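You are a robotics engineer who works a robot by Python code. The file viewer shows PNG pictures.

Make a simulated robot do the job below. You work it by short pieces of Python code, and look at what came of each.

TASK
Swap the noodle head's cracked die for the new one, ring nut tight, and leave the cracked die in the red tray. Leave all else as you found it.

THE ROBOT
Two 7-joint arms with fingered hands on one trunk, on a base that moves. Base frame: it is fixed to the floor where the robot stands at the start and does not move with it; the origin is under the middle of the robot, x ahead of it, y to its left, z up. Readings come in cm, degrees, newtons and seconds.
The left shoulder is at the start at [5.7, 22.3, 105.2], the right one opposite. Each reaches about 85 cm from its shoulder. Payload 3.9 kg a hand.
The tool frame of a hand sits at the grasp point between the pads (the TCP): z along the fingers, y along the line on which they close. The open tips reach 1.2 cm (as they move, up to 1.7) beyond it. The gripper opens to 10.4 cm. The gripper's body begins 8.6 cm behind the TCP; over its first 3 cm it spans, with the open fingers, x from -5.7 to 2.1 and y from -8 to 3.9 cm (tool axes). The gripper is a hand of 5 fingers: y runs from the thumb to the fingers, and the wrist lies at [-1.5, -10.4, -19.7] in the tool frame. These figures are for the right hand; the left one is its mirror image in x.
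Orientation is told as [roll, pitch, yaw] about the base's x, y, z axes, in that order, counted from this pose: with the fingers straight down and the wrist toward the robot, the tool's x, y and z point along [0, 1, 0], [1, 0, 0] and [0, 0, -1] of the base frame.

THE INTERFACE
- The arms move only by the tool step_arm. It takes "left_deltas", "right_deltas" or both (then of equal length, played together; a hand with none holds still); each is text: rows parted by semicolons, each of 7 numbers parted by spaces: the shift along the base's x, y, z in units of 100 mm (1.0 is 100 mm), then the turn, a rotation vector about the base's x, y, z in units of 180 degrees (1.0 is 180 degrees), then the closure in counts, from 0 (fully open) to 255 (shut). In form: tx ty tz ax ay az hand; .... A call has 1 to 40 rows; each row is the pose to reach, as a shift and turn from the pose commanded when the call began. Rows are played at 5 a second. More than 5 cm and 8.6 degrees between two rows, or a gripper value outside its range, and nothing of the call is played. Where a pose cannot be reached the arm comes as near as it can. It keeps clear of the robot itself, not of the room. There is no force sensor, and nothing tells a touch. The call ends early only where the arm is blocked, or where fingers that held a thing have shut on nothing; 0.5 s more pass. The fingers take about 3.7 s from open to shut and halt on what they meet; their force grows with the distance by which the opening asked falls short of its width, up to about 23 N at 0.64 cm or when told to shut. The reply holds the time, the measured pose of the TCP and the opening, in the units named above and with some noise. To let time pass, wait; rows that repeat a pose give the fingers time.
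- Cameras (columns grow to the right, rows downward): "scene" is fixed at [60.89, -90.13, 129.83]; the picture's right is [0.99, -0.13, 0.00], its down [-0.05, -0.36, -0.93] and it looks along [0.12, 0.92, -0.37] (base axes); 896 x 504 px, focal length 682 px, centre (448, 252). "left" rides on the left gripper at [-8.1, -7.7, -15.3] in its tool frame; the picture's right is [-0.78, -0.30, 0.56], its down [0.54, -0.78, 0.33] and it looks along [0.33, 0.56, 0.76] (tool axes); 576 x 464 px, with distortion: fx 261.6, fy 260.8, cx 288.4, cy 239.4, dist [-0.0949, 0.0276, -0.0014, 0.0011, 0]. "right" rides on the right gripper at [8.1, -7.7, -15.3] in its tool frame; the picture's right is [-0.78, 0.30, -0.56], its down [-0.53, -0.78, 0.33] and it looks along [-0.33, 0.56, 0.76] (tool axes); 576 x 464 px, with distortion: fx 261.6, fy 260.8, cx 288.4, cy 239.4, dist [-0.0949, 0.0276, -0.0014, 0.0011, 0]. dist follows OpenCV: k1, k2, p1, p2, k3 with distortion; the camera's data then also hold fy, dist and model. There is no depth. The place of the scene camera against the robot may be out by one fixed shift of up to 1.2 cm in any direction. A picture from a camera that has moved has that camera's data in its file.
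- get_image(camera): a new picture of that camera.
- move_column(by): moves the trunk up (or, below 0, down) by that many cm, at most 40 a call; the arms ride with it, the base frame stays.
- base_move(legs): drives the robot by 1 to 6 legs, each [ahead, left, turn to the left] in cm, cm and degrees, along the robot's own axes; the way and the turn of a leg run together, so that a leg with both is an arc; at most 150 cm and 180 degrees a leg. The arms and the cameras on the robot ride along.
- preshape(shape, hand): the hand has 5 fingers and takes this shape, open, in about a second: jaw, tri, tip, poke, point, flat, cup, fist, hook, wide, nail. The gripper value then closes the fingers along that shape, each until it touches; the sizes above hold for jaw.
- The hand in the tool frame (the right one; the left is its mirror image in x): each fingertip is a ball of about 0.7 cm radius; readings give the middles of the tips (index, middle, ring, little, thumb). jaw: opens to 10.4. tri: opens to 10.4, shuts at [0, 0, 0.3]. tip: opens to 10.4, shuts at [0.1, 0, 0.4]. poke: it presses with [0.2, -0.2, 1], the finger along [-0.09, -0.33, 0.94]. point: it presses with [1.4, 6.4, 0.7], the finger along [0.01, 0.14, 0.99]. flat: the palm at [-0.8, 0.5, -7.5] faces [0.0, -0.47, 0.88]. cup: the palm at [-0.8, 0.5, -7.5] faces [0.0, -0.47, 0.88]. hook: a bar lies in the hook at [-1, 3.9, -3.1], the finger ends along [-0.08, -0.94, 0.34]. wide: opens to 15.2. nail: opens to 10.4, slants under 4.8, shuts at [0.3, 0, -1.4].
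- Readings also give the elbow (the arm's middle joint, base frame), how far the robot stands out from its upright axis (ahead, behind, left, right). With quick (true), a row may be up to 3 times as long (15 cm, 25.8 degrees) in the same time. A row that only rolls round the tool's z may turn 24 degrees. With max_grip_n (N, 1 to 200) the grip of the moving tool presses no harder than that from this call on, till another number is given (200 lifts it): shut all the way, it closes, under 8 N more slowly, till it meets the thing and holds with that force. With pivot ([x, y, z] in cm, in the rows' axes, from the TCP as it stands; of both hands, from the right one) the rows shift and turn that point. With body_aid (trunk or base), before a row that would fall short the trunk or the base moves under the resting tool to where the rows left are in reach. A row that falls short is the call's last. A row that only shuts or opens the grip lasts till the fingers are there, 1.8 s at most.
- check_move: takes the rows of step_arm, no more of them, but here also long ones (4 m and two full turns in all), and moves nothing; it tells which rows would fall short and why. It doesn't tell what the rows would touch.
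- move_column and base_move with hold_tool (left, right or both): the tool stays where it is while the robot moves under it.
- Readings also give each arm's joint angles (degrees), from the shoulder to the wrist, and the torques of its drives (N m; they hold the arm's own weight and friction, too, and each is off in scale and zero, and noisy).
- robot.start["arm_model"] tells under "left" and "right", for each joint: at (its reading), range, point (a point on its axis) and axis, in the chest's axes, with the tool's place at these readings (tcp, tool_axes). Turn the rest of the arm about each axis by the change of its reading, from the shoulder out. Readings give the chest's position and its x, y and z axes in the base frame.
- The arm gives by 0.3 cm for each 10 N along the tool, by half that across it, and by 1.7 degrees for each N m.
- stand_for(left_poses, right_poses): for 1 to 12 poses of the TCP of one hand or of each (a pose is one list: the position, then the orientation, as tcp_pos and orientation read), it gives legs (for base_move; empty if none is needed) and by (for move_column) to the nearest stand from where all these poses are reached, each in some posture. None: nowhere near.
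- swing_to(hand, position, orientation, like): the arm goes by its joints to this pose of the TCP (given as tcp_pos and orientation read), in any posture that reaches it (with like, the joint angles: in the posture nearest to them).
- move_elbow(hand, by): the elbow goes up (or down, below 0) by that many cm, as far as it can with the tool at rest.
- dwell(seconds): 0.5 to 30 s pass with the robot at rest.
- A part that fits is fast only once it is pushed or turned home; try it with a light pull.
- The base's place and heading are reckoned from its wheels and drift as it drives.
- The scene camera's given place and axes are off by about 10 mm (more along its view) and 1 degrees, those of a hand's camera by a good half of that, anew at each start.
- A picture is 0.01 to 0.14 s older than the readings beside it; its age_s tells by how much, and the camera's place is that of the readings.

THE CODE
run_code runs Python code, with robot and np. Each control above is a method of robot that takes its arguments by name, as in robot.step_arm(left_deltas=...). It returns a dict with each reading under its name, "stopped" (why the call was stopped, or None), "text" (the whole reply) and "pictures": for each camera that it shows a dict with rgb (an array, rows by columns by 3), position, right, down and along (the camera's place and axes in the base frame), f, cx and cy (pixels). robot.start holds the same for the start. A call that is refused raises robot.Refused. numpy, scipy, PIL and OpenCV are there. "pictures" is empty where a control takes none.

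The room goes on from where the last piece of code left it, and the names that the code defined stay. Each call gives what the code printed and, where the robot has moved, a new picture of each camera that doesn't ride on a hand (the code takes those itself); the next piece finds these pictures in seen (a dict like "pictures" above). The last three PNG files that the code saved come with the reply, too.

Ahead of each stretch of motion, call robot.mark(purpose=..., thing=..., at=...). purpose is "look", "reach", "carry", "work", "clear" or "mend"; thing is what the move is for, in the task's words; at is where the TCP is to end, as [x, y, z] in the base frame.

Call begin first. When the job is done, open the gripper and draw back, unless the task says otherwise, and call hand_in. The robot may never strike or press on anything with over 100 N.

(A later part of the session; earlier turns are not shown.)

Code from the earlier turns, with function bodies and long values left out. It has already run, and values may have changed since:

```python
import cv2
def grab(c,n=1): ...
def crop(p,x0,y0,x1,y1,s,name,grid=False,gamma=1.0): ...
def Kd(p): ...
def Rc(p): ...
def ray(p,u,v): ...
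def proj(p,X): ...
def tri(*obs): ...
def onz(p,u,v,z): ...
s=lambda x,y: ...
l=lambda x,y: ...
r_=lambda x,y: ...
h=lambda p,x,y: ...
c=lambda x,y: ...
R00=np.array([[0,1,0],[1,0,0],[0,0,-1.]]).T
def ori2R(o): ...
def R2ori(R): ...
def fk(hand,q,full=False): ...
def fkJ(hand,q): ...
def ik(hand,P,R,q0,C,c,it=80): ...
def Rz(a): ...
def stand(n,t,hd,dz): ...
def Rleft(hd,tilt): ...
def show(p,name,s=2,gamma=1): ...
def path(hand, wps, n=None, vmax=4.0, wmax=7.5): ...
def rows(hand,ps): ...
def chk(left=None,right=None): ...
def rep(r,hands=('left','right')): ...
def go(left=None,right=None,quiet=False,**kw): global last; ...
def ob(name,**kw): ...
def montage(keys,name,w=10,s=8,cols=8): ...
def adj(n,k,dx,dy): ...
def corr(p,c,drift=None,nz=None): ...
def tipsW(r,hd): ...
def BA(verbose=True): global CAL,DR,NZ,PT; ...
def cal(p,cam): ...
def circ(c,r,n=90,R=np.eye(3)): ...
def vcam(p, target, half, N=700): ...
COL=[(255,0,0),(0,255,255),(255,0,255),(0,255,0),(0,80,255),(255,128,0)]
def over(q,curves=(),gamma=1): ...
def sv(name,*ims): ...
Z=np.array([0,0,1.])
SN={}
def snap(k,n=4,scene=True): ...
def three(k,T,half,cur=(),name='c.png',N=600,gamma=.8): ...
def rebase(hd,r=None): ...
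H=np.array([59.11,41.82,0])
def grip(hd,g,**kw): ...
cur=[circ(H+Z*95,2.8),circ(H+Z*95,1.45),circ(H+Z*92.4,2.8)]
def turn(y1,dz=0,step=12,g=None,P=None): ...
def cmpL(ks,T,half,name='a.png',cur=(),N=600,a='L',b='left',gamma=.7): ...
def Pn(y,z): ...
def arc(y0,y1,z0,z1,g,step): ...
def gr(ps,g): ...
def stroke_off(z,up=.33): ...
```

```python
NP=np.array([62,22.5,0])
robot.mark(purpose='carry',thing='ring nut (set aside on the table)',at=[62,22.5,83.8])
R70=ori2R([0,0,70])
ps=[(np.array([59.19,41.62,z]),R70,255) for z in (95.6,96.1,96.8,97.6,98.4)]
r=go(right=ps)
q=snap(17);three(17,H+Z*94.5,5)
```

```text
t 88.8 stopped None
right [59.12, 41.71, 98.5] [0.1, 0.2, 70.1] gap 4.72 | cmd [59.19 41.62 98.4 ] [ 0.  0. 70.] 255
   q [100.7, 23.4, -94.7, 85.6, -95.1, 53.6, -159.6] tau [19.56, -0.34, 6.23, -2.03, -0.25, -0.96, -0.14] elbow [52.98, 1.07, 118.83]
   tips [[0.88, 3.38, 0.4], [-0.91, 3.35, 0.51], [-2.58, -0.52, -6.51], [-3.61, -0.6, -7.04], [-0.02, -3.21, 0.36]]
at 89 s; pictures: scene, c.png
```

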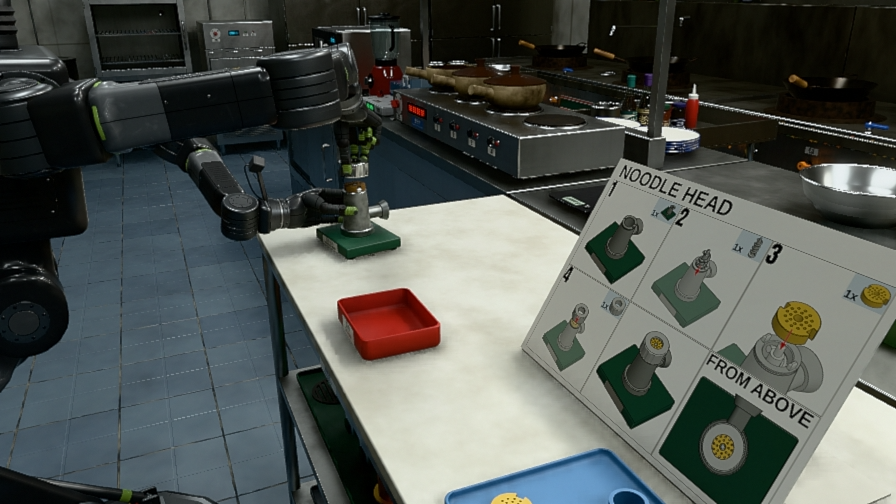

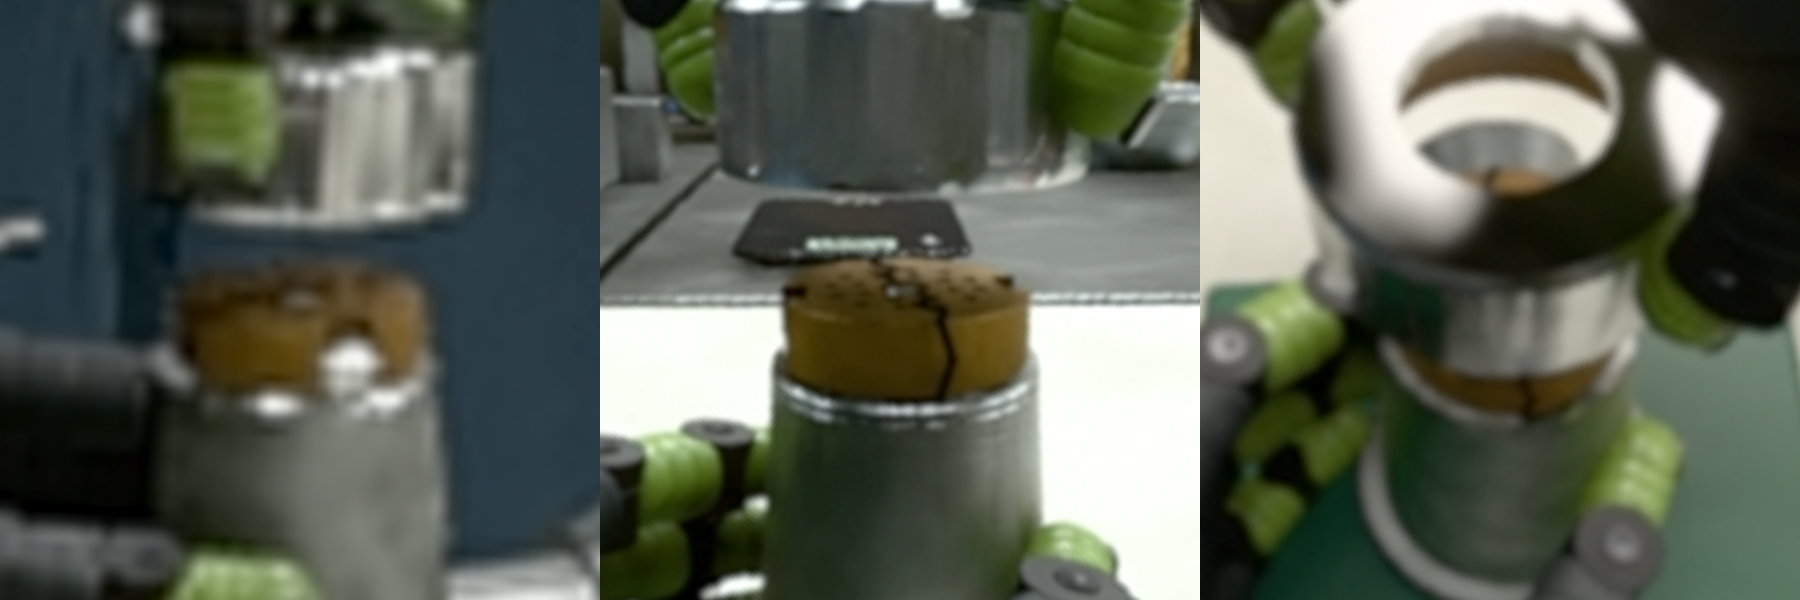

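```python
R25=ori2R([0,0,25]);R40=ori2R([0,0,40])
ps=path('right',[([60,34,99],ori2R([0,0,58]),255),([61.7,24.5,91],ori2R([0,0,43]),255),(NP+Z*85,R40,255)],vmax=3)
ps+=[(NP+Z*z,R40,255) for z in(84.4,84.0,83.8)]
r=go(right=ps)
q=snap(18);three(18,NP+Z*84,6,[circ(NP+Z*82.05,2.85),circ(NP+Z*84.6,2.85)]);show(q['R'],'a.png')
```

```text
t 92.7 stopped None
right [61.9, 22.73, 83.69] [0.0, 0.2, 39.9] gap 4.7 | cmd [62.  22.5 83.8] [ 0.  0. 40.] 255
   q [89.2, 50.4, -105.5, 109.9, -132.7, 51.1, -117.9] tau [15.19, -0.19, 5.83, -0.16, -0.69, -0.52, -0.08] elbow [50.38, -13.71, 112.73]
   tips [[0.88, 3.38, 0.4], [-0.99, 3.41, 0.35], [-2.45, -0.41, -6.68], [-3.62, -0.6, -7.07], [-0.19, -3.2, 0.23]]
at 93 s; pictures: scene, c.png, a.png
```

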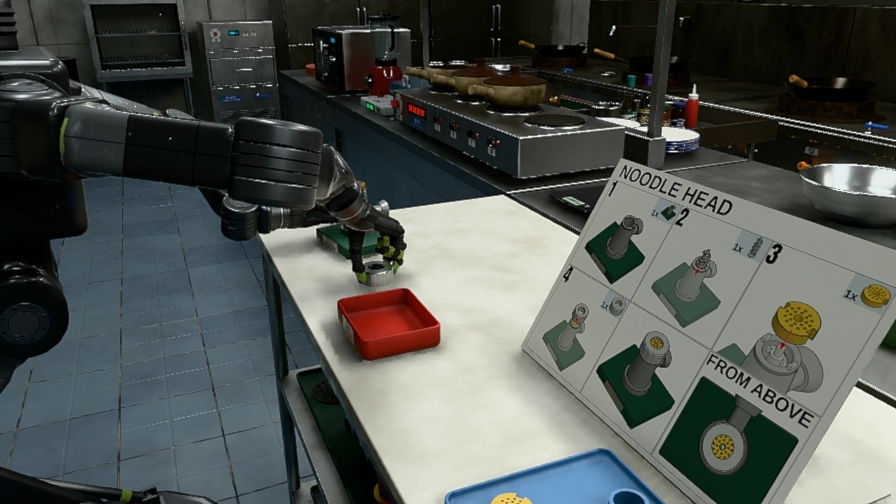

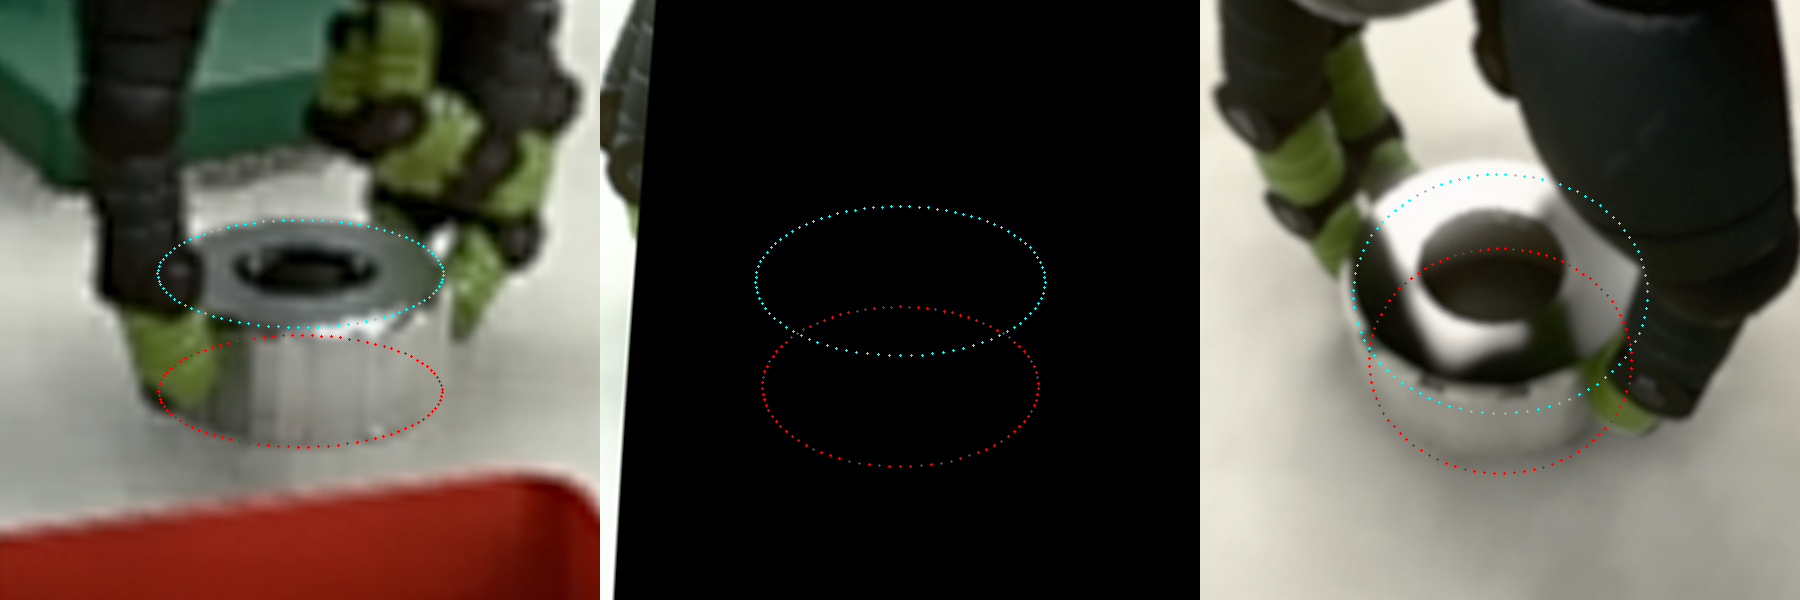

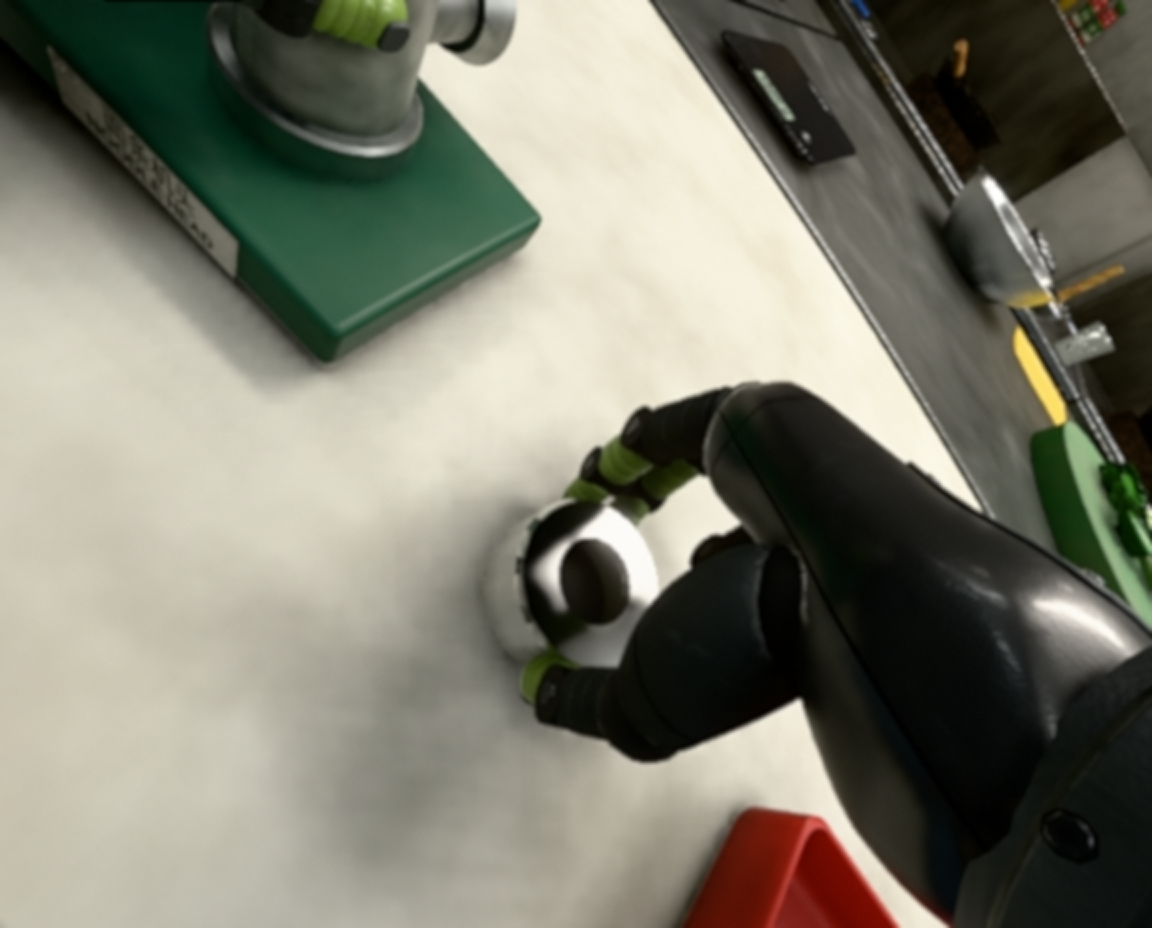

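```python
r=go(right=[(NP+Z*83.68,R40,255),(NP+Z*83.68,R40,75)])
q=snap(19,6);cmpL([17,18,19],np.array([59.1,41.7,98.4]),5,'a.png',a='R',b='right',cur=[circ([59.1,41.7,99.2],1.45)])
cd=[circ(H+Z*94.85,2.0),circ(H+Z*93.45,2.0),circ(H+Z*93.35,2.25)]
sv('b.png',over(vcam(cal(q['L'],'left'),H+Z*94,3,900),cd,.7),over(vcam(cal(SN[17]['S'],'scene'),H+Z*94,3,900),cd,.7))
```

```text
t 94.5 stopped None
right [61.99, 22.65, 83.84] [0.0, 0.2, 39.9] gap 7.26 | cmd [62.   22.5  83.68] [ 0.  0. 40.] 75
   q [89.1, 50.3, -105.5, 109.7, -132.9, 51.0, -117.8] tau [14.72, 0.69, 5.02, -0.04, -0.58, -0.5, -0.09] elbow [50.74, -13.78, 112.86]
   tips [[0.88, 4.36, 0.43], [-0.83, 4.42, 0.37], [-2.39, -0.67, -5.82], [-3.74, -0.82, -6.38], [0.02, -4.53, 0.3]]
at 94 s; pictures: scene, a.png, b.png
```

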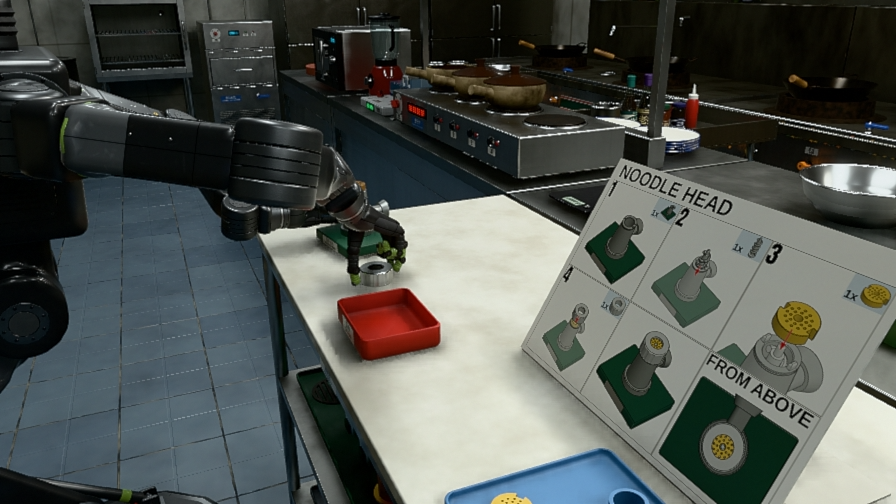

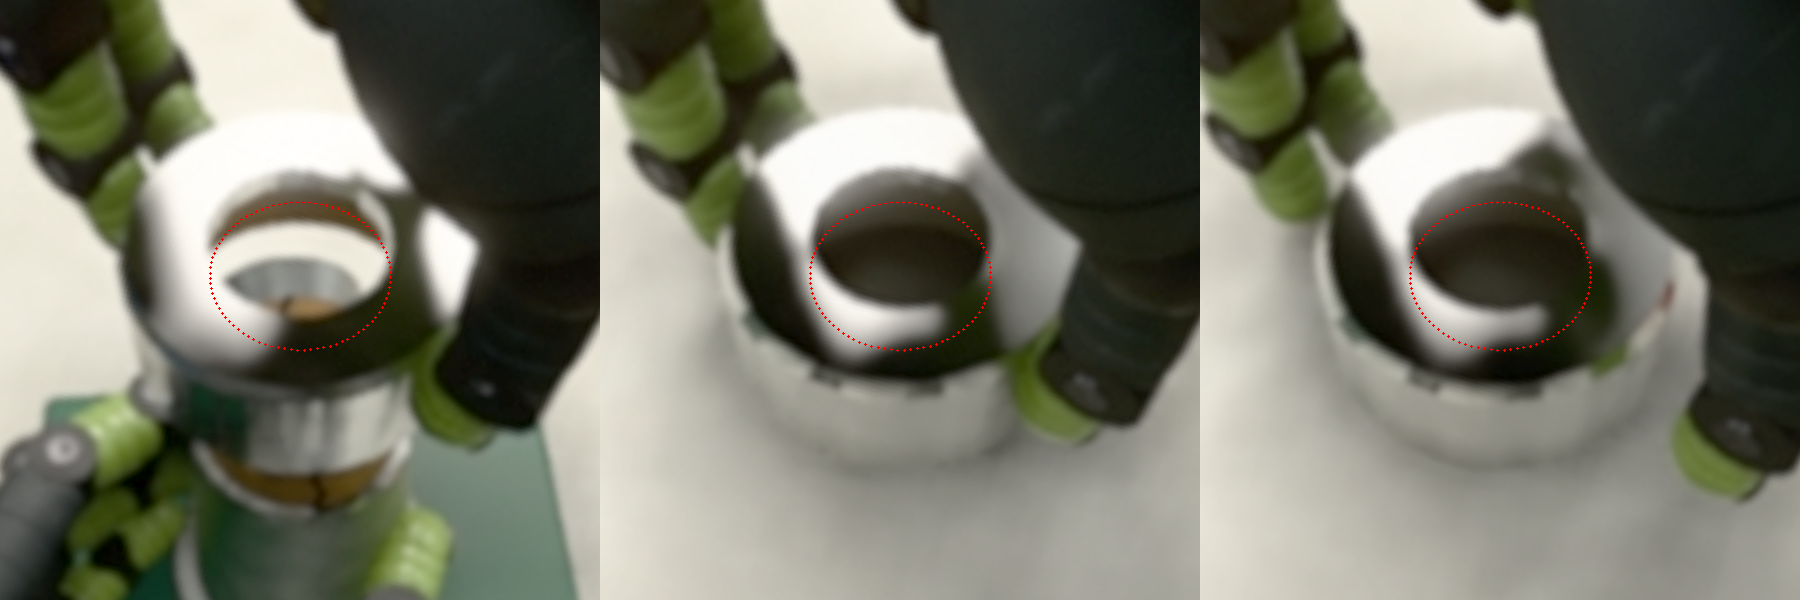

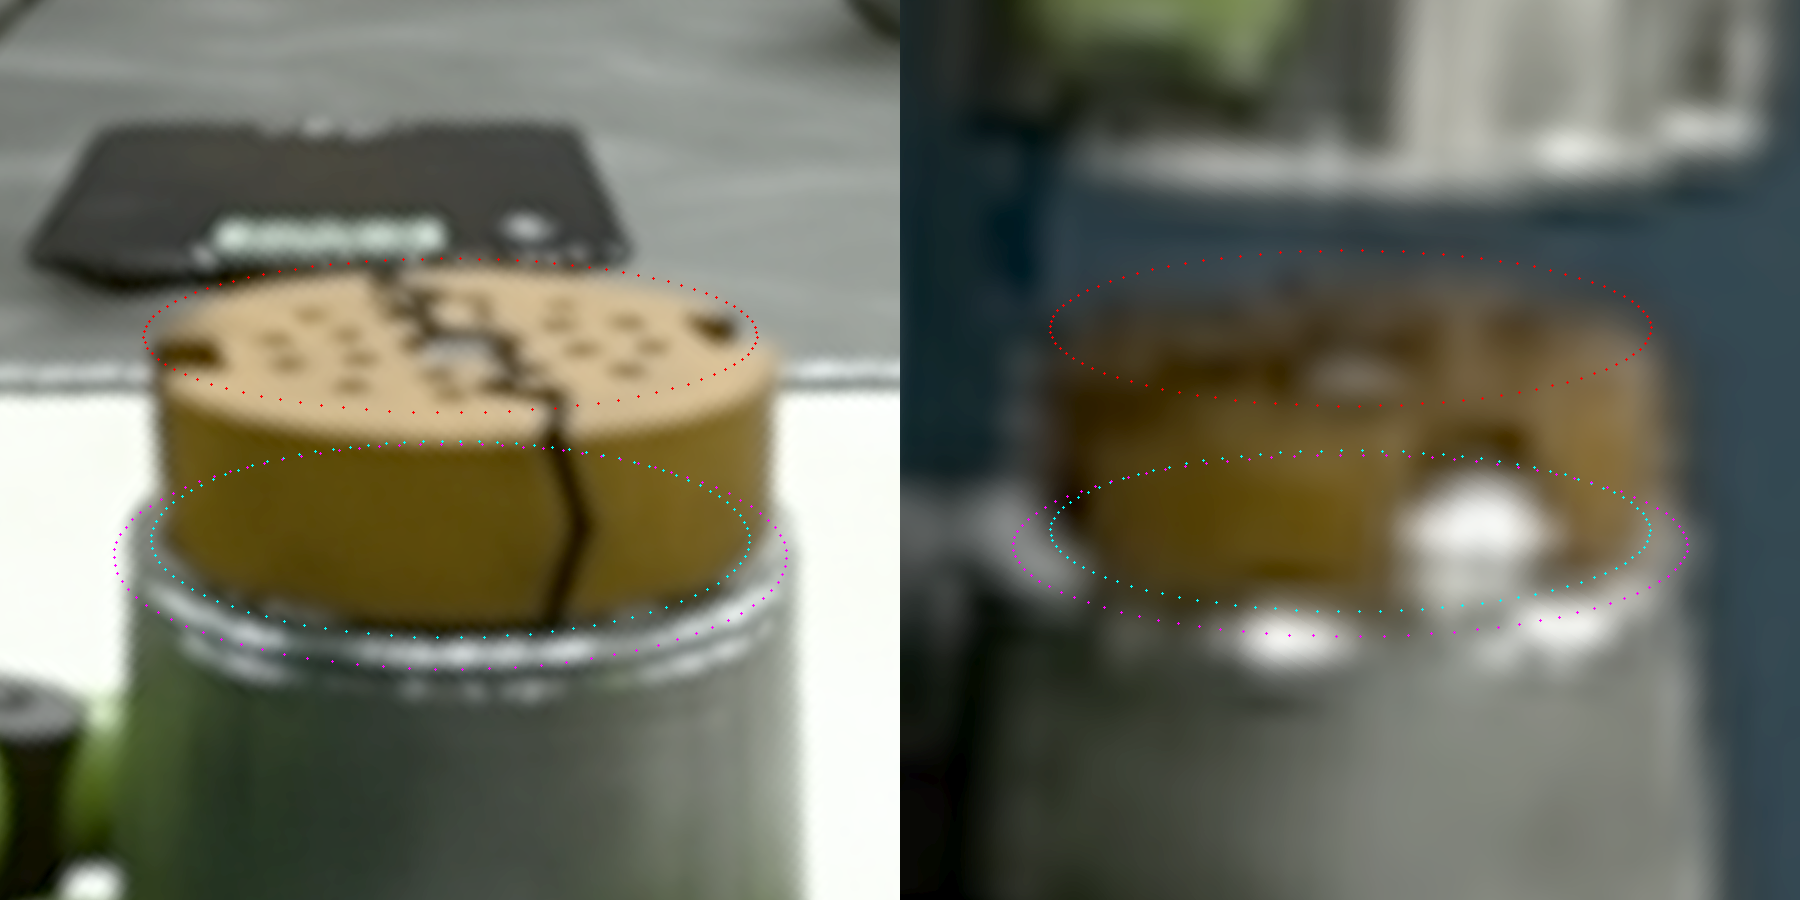

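```python
robot.mark(purpose='reach',thing='cracked die',at=[59.15,41.7,94.65])
R25=ori2R([0,0,25.5]);HD=np.array([59.15,41.7,0])
ps=path('right',[(NP+Z*88,R40,75),([61,28,97],ori2R([0,0,34]),90),(HD+Z*98+[0,-2,0],R25,105),(HD+Z*96.3,R25,108)],vmax=3.2)
r=go(right=ps)
q=snap(20,6)
cd=[circ(H+Z*94.72,2.0),circ(H+Z*93.5,2.0)]
three(20,H+Z*94.5,4,cd)
```

```text
t 97.8 stopped None
right [59.18, 41.82, 96.37] [0.0, 0.3, 25.6] gap 5.97 | cmd [59.15 41.7  96.3 ] [ 0.   0.  25.5] 108
   q [101.2, 15.4, -98.0, 89.3, -118.7, 74.6, -101.0] tau [18.23, 0.57, 4.92, -1.42, -0.81, -0.38, -0.14] elbow [51.93, 5.87, 119.21]
   tips [[0.79, 3.68, 0.43], [-0.9, 3.67, 0.45], [-2.53, -0.69, -5.61], [-3.6, -0.95, -6.2], [-0.05, -3.76, 0.29]]
at 98 s; pictures: scene, c.png
```

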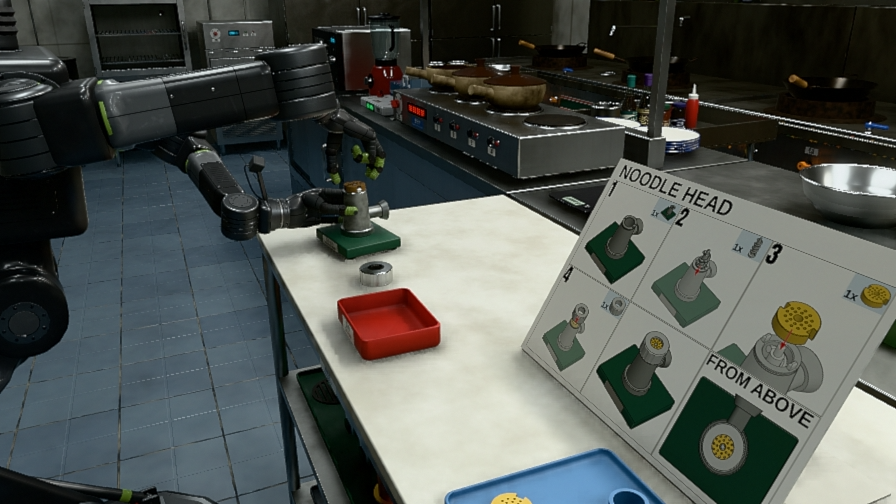

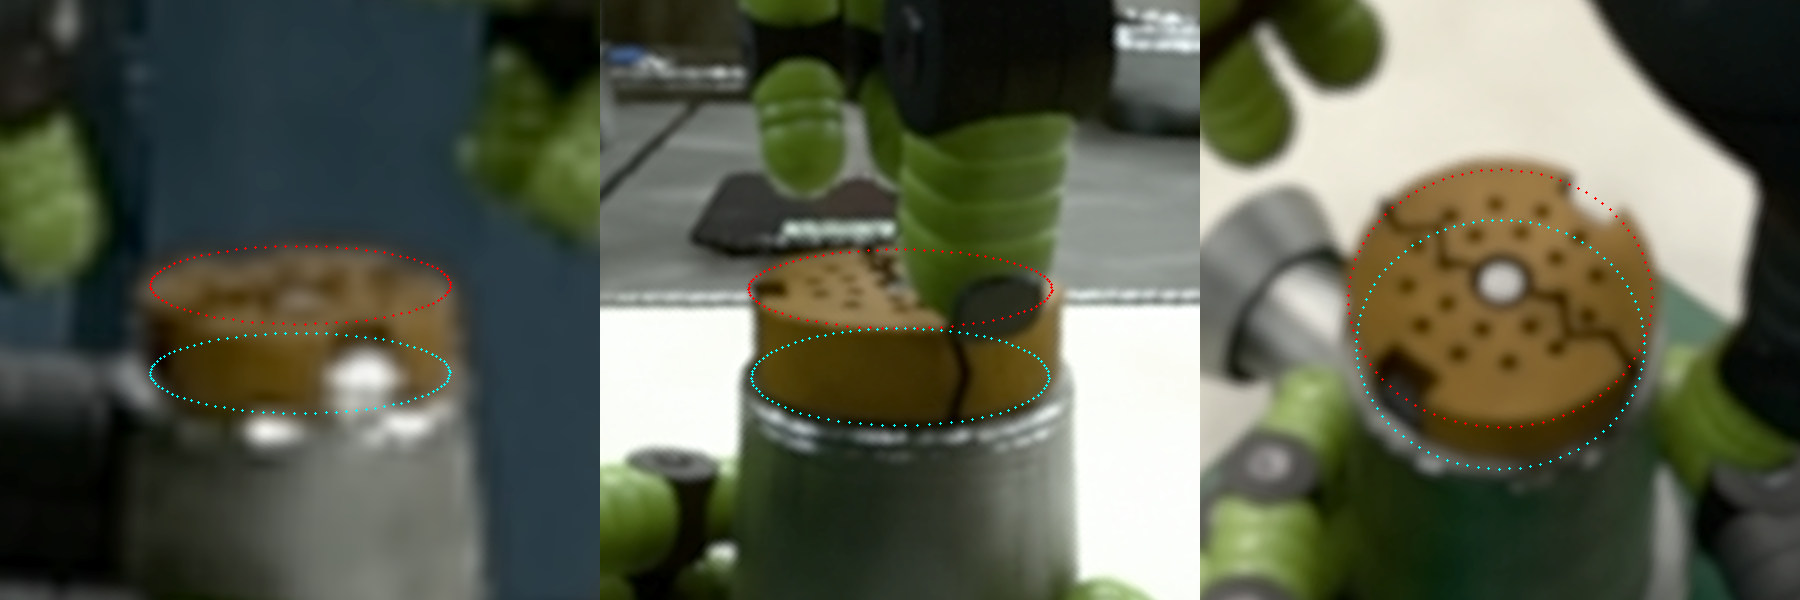

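```python
def handcam(p):
    q=dict(p);q['position']=R00@np.array([8.1,-7.68,-15.27])
    al=np.array([-33.33,55.62,76.12]);rt=np.array([-77.62,29.6,-55.66]);al/=np.linalg.norm(al);rt-=al*(al@rt);rt/=np.linalg.norm(rt)
    q['along']=R00@al;q['right']=R00@rt;q['down']=R00@np.cross(al,rt);return corr(q,CAL['right'])
def top(p,c,half=3,N=720,gamma=.8,curves=(),grid=True):
    # plan view on the plane z=c[2]; +X to the right, +Y up
    u,v=np.meshgrid(np.arange(N),np.arange(N));k=2*half/N
    X=np.c_[c[0]+(u.ravel()-N/2)*k,c[1]-(v.ravel()-N/2)*k,np.full(N*N,c[2])]
    m=proj(p,X).astype(np.float32).reshape(N,N,2);im=cv2.remap(p['rgb'],m[...,0],m[...,1],cv2.INTER_CUBIC)
    im=(255*(im/255.)**gamma).astype(np.uint8)
    if grid: im[N//2,::6]=(0,255,255);im[::6,N//2]=(0,255,255)
    o=np.array(p['position'])
    for i,cu in enumerate(curves):
        cu=o+(cu-o)*((c[2]-o[2])/(cu[:,2]-o[2]))[:,None]
        for x,y,_ in cu: cv2.circle(im,(int(round(N/2+(x-c[0])/k)),int(round(N/2-(y-c[1])/k))),1,COL[i%6],-1)
    return im
sv('a.png',top(handcam(SN[20]['R']),[0,0,-1.6],curves=[circ([0,0,-1.6],2)]))
```

```text
at 98 s; pictures: a.png
```

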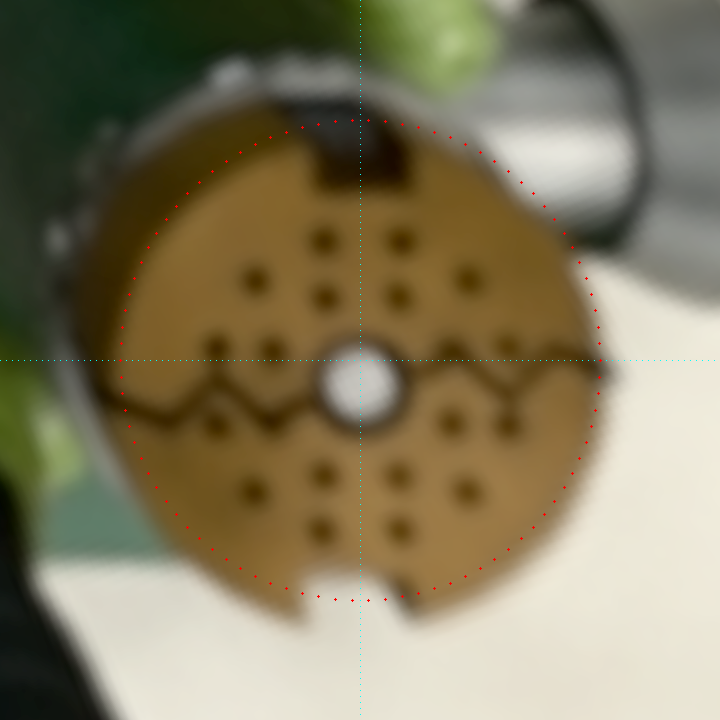

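```python
HD=HD+Rz(25.5)@np.array([0,-.13,0])
ps=[(HD+Z*z,R25,g) for z,g in((95.6,112),(95.0,118),(94.72,122))]
r=go(right=ps);q=snap(21,6)
r=grip('right',255,max_grip_n=12);q=snap(22,6)
three(22,H+Z*94.5,4,cd)
sv('a.png',*[top(handcam(SN[k]['R']),[0,0,0],curves=[circ([0,0,0],2)]) for k in(21,22)])
```

```text
t 98.7 stopped None
right [59.23, 41.83, 94.84] [0.0, 0.3, 25.6] gap 5.41 | cmd [59.21 41.58 94.72] [ 0.   0.  25.5] 122
   q [99.9, 15.5, -98.9, 89.6, -120.2, 73.6, -100.0] tau [18.18, -0.3, 5.1, -1.55, -0.82, -0.34, -0.11] elbow [52.35, 5.71, 118.28]
   tips [[0.75, 3.46, 0.41], [-0.98, 3.33, 0.38], [-2.53, -0.69, -5.61], [-3.6, -0.95, -6.2], [-0.05, -3.52, 0.28]]
t 100.2 stopped None
right [59.22, 41.83, 94.84] [0.0, 0.3, 25.6] gap 3.47 | cmd [59.21 41.58 94.72] [ 0.   0.  25.5] 255
   q [99.9, 15.5, -98.9, 89.6, -120.2, 73.7, -100.0] tau [18.48, 0.26, 5.14, -1.88, -0.58, -0.25, -0.17] elbow [52.35, 5.71, 118.28]
   tips [[0.87, 2.38, 0.44], [-0.98, 2.38, 0.37], [-2.52, -0.65, -6.04], [-3.58, -0.81, -6.57], [-0.04, -2.62, 0.36]]
at 100 s; pictures: scene, c.png, a.png
```

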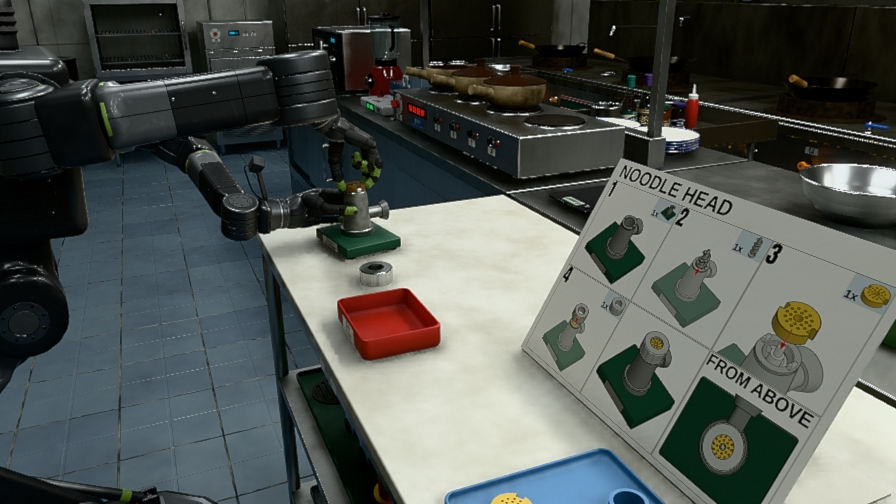

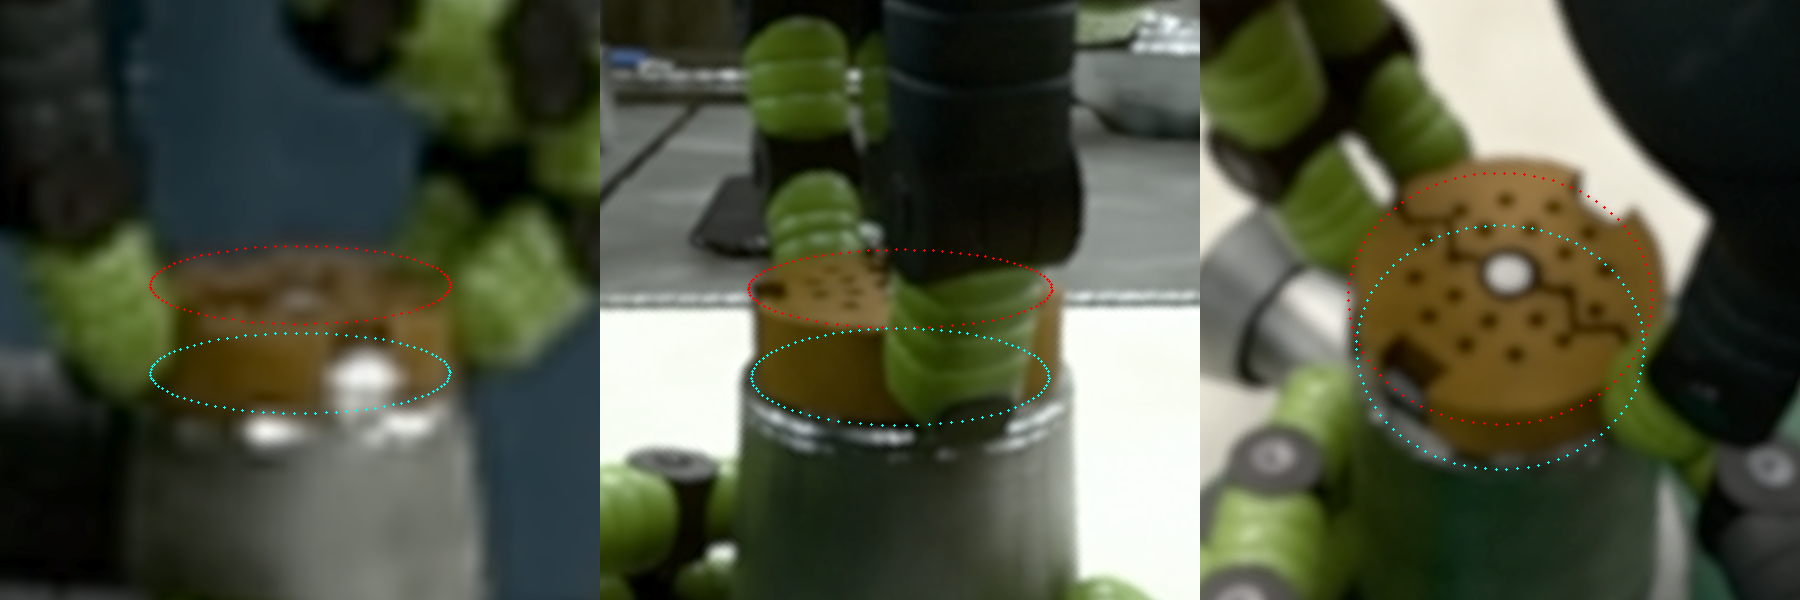

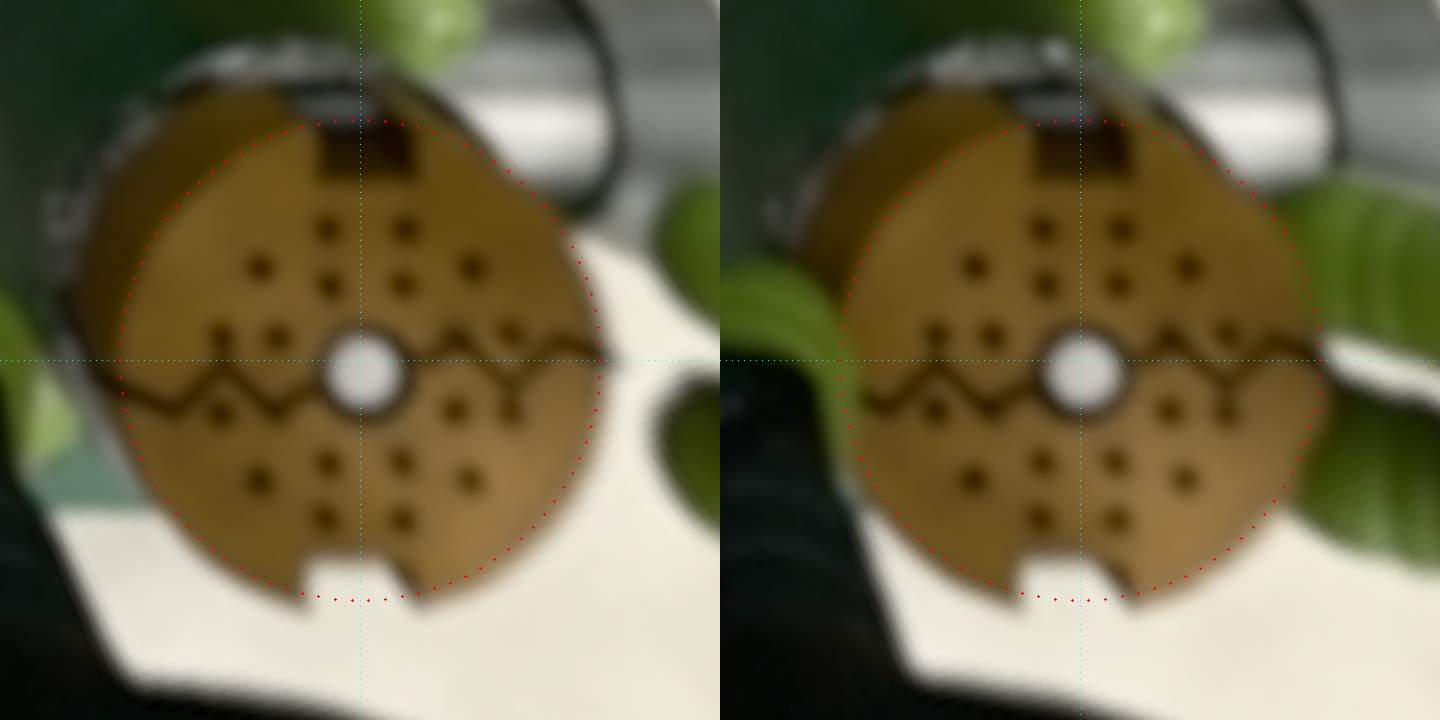

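```python
RT=np.array([62.85,2.9,0])
robot.mark(purpose='carry',thing='cracked die to the red tray',at=[62.85,2.9,83.7])
ps=[(HD+Z*z,R25,255) for z in(94.95,95.3,95.75,96.22)]
r=go(right=ps);q=snap(23,6)
three(23,H+Z*94.5,4,cd)
sv('a.png',*[top(handcam(SN[k]['R']),[0,0,0],curves=[circ([0,0,0],2)]) for k in(22,23)])
```

```text
t 101.5 stopped None
right [59.21, 41.67, 96.28] [0.0, 0.3, 25.6] gap 3.42 | cmd [59.21 41.58 96.22] [ 0.   0.  25.5] 255
   q [101.2, 15.6, -98.1, 89.6, -118.8, 74.6, -100.9] tau [19.21, 0.42, 5.64, -2.28, -0.8, -0.27, -0.16] elbow [52.09, 5.73, 118.87]
   tips [[0.87, 2.38, 0.44], [-0.98, 2.38, 0.37], [-2.54, -0.48, -6.47], [-3.58, -0.43, -7.1], [-0.04, -2.62, 0.36]]
at 101 s; pictures: scene, c.png, a.png
```

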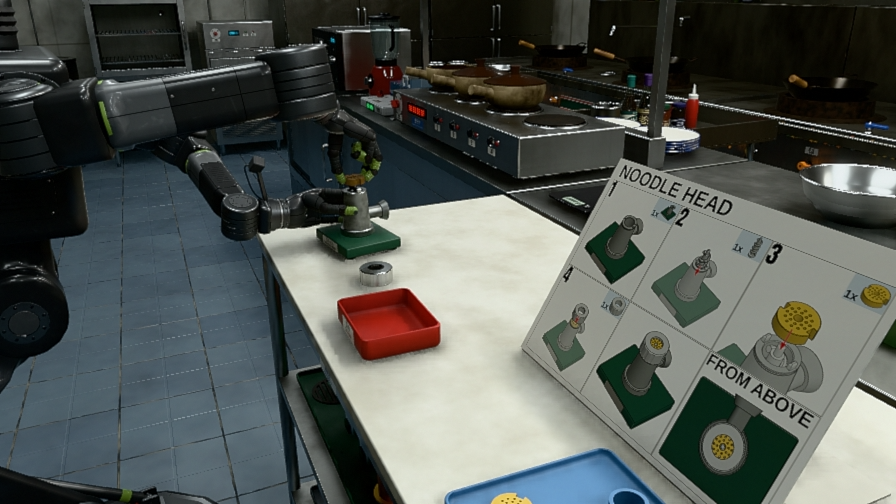

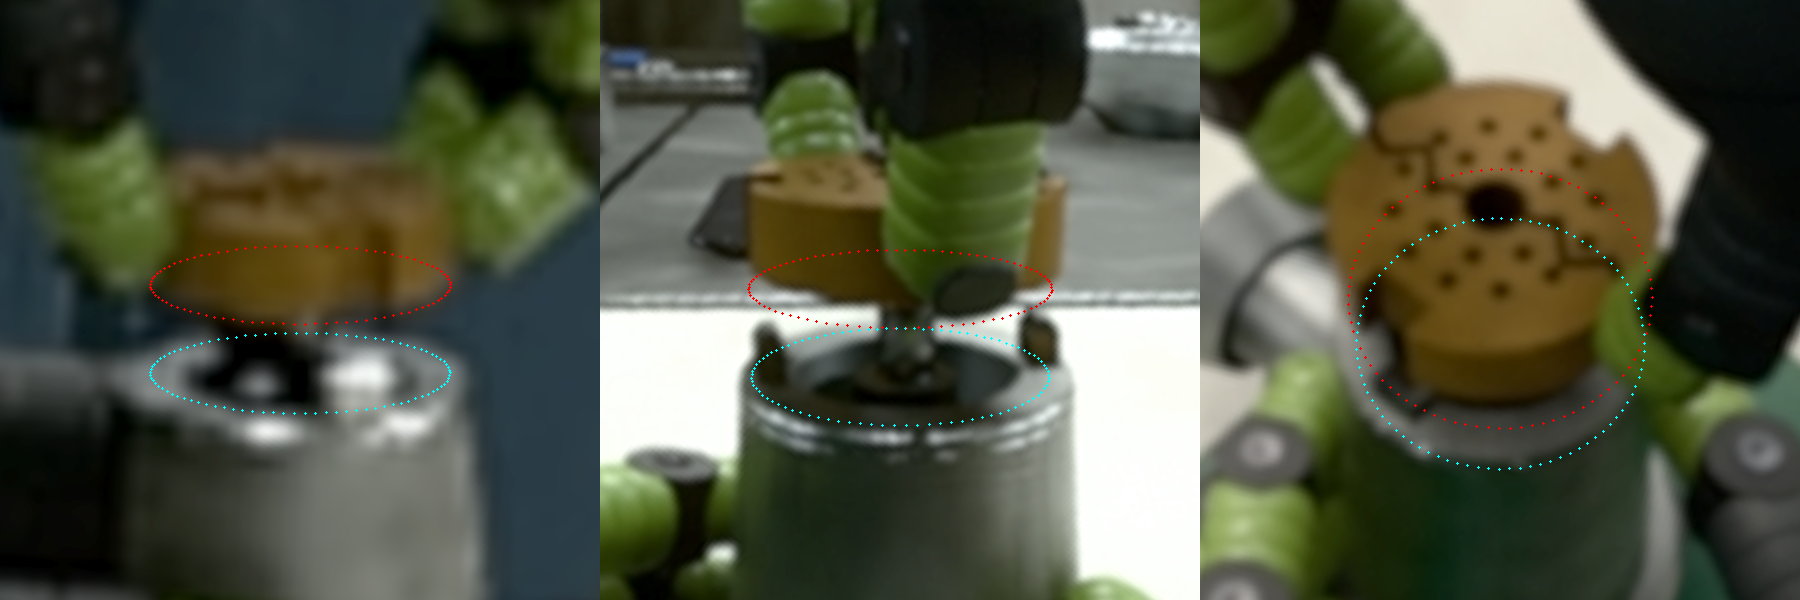

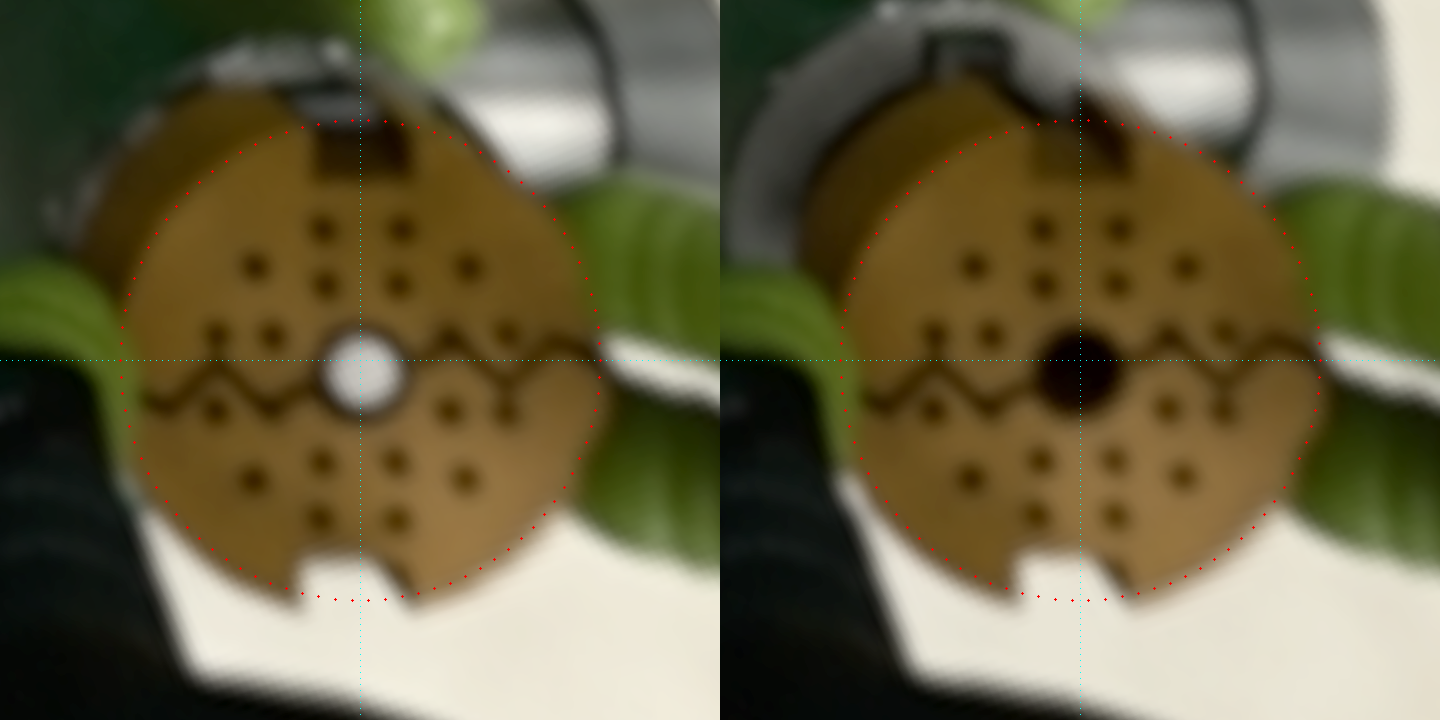

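```python
Rm45=ori2R([0,0,-45])
ps=path('right',[(HD+Z*98,R25,255),([60.3,30,98.5],ori2R([0,0,8]),255),([62.5,7,92],ori2R([0,0,-38]),255),(RT+Z*85.5,Rm45,255)],vmax=3.3)
ps+=[(RT+Z*z,Rm45,255) for z in(84.5,83.9,83.6)]
t=robot.check_move(right_deltas=rows('right',ps))['text'];print(t)
if t.startswith('every'):
    r=go(right=ps);q=snap(24,6);show(q['R'],'a.png')
    sv('b.png',over(vcam(cal(q['L'],'left'),H+Z*94,3,800),[],.7),over(vcam(cal(q['S'],'scene'),RT+Z*84,8,800),[circ(RT+Z*83.6,2)],.7))
```

```text
every row is in reach
right fingertips at the last pose, as now bent (base frame): [[65.1, 2.0, 83.2], [63.9, 0.7, 83.2], [60.7, 1.6, 90.1], [59.8, 0.8, 90.7], [61.0, 4.9, 83.3]]
t 105.6 stopped None
right [62.84, 3.09, 83.64] [0.0, 0.3, -45.0] gap 3.46 | cmd [62.85  2.9  83.6 ] [  0.   0. -45.] 255
   q [93.0, 59.7, -111.4, 115.2, -128.5, 94.0, -49.2] tau [11.85, 0.11, 4.15, 0.06, -0.64, 0.06, -0.09] elbow [48.32, -18.39, 113.86]
   tips [[0.87, 2.38, 0.44], [-0.98, 2.38, 0.37], [-2.56, -0.49, -6.63], [-3.58, -0.43, -7.1], [0.13, -2.61, 0.29]]
at 106 s; pictures: scene, a.png, b.png
```

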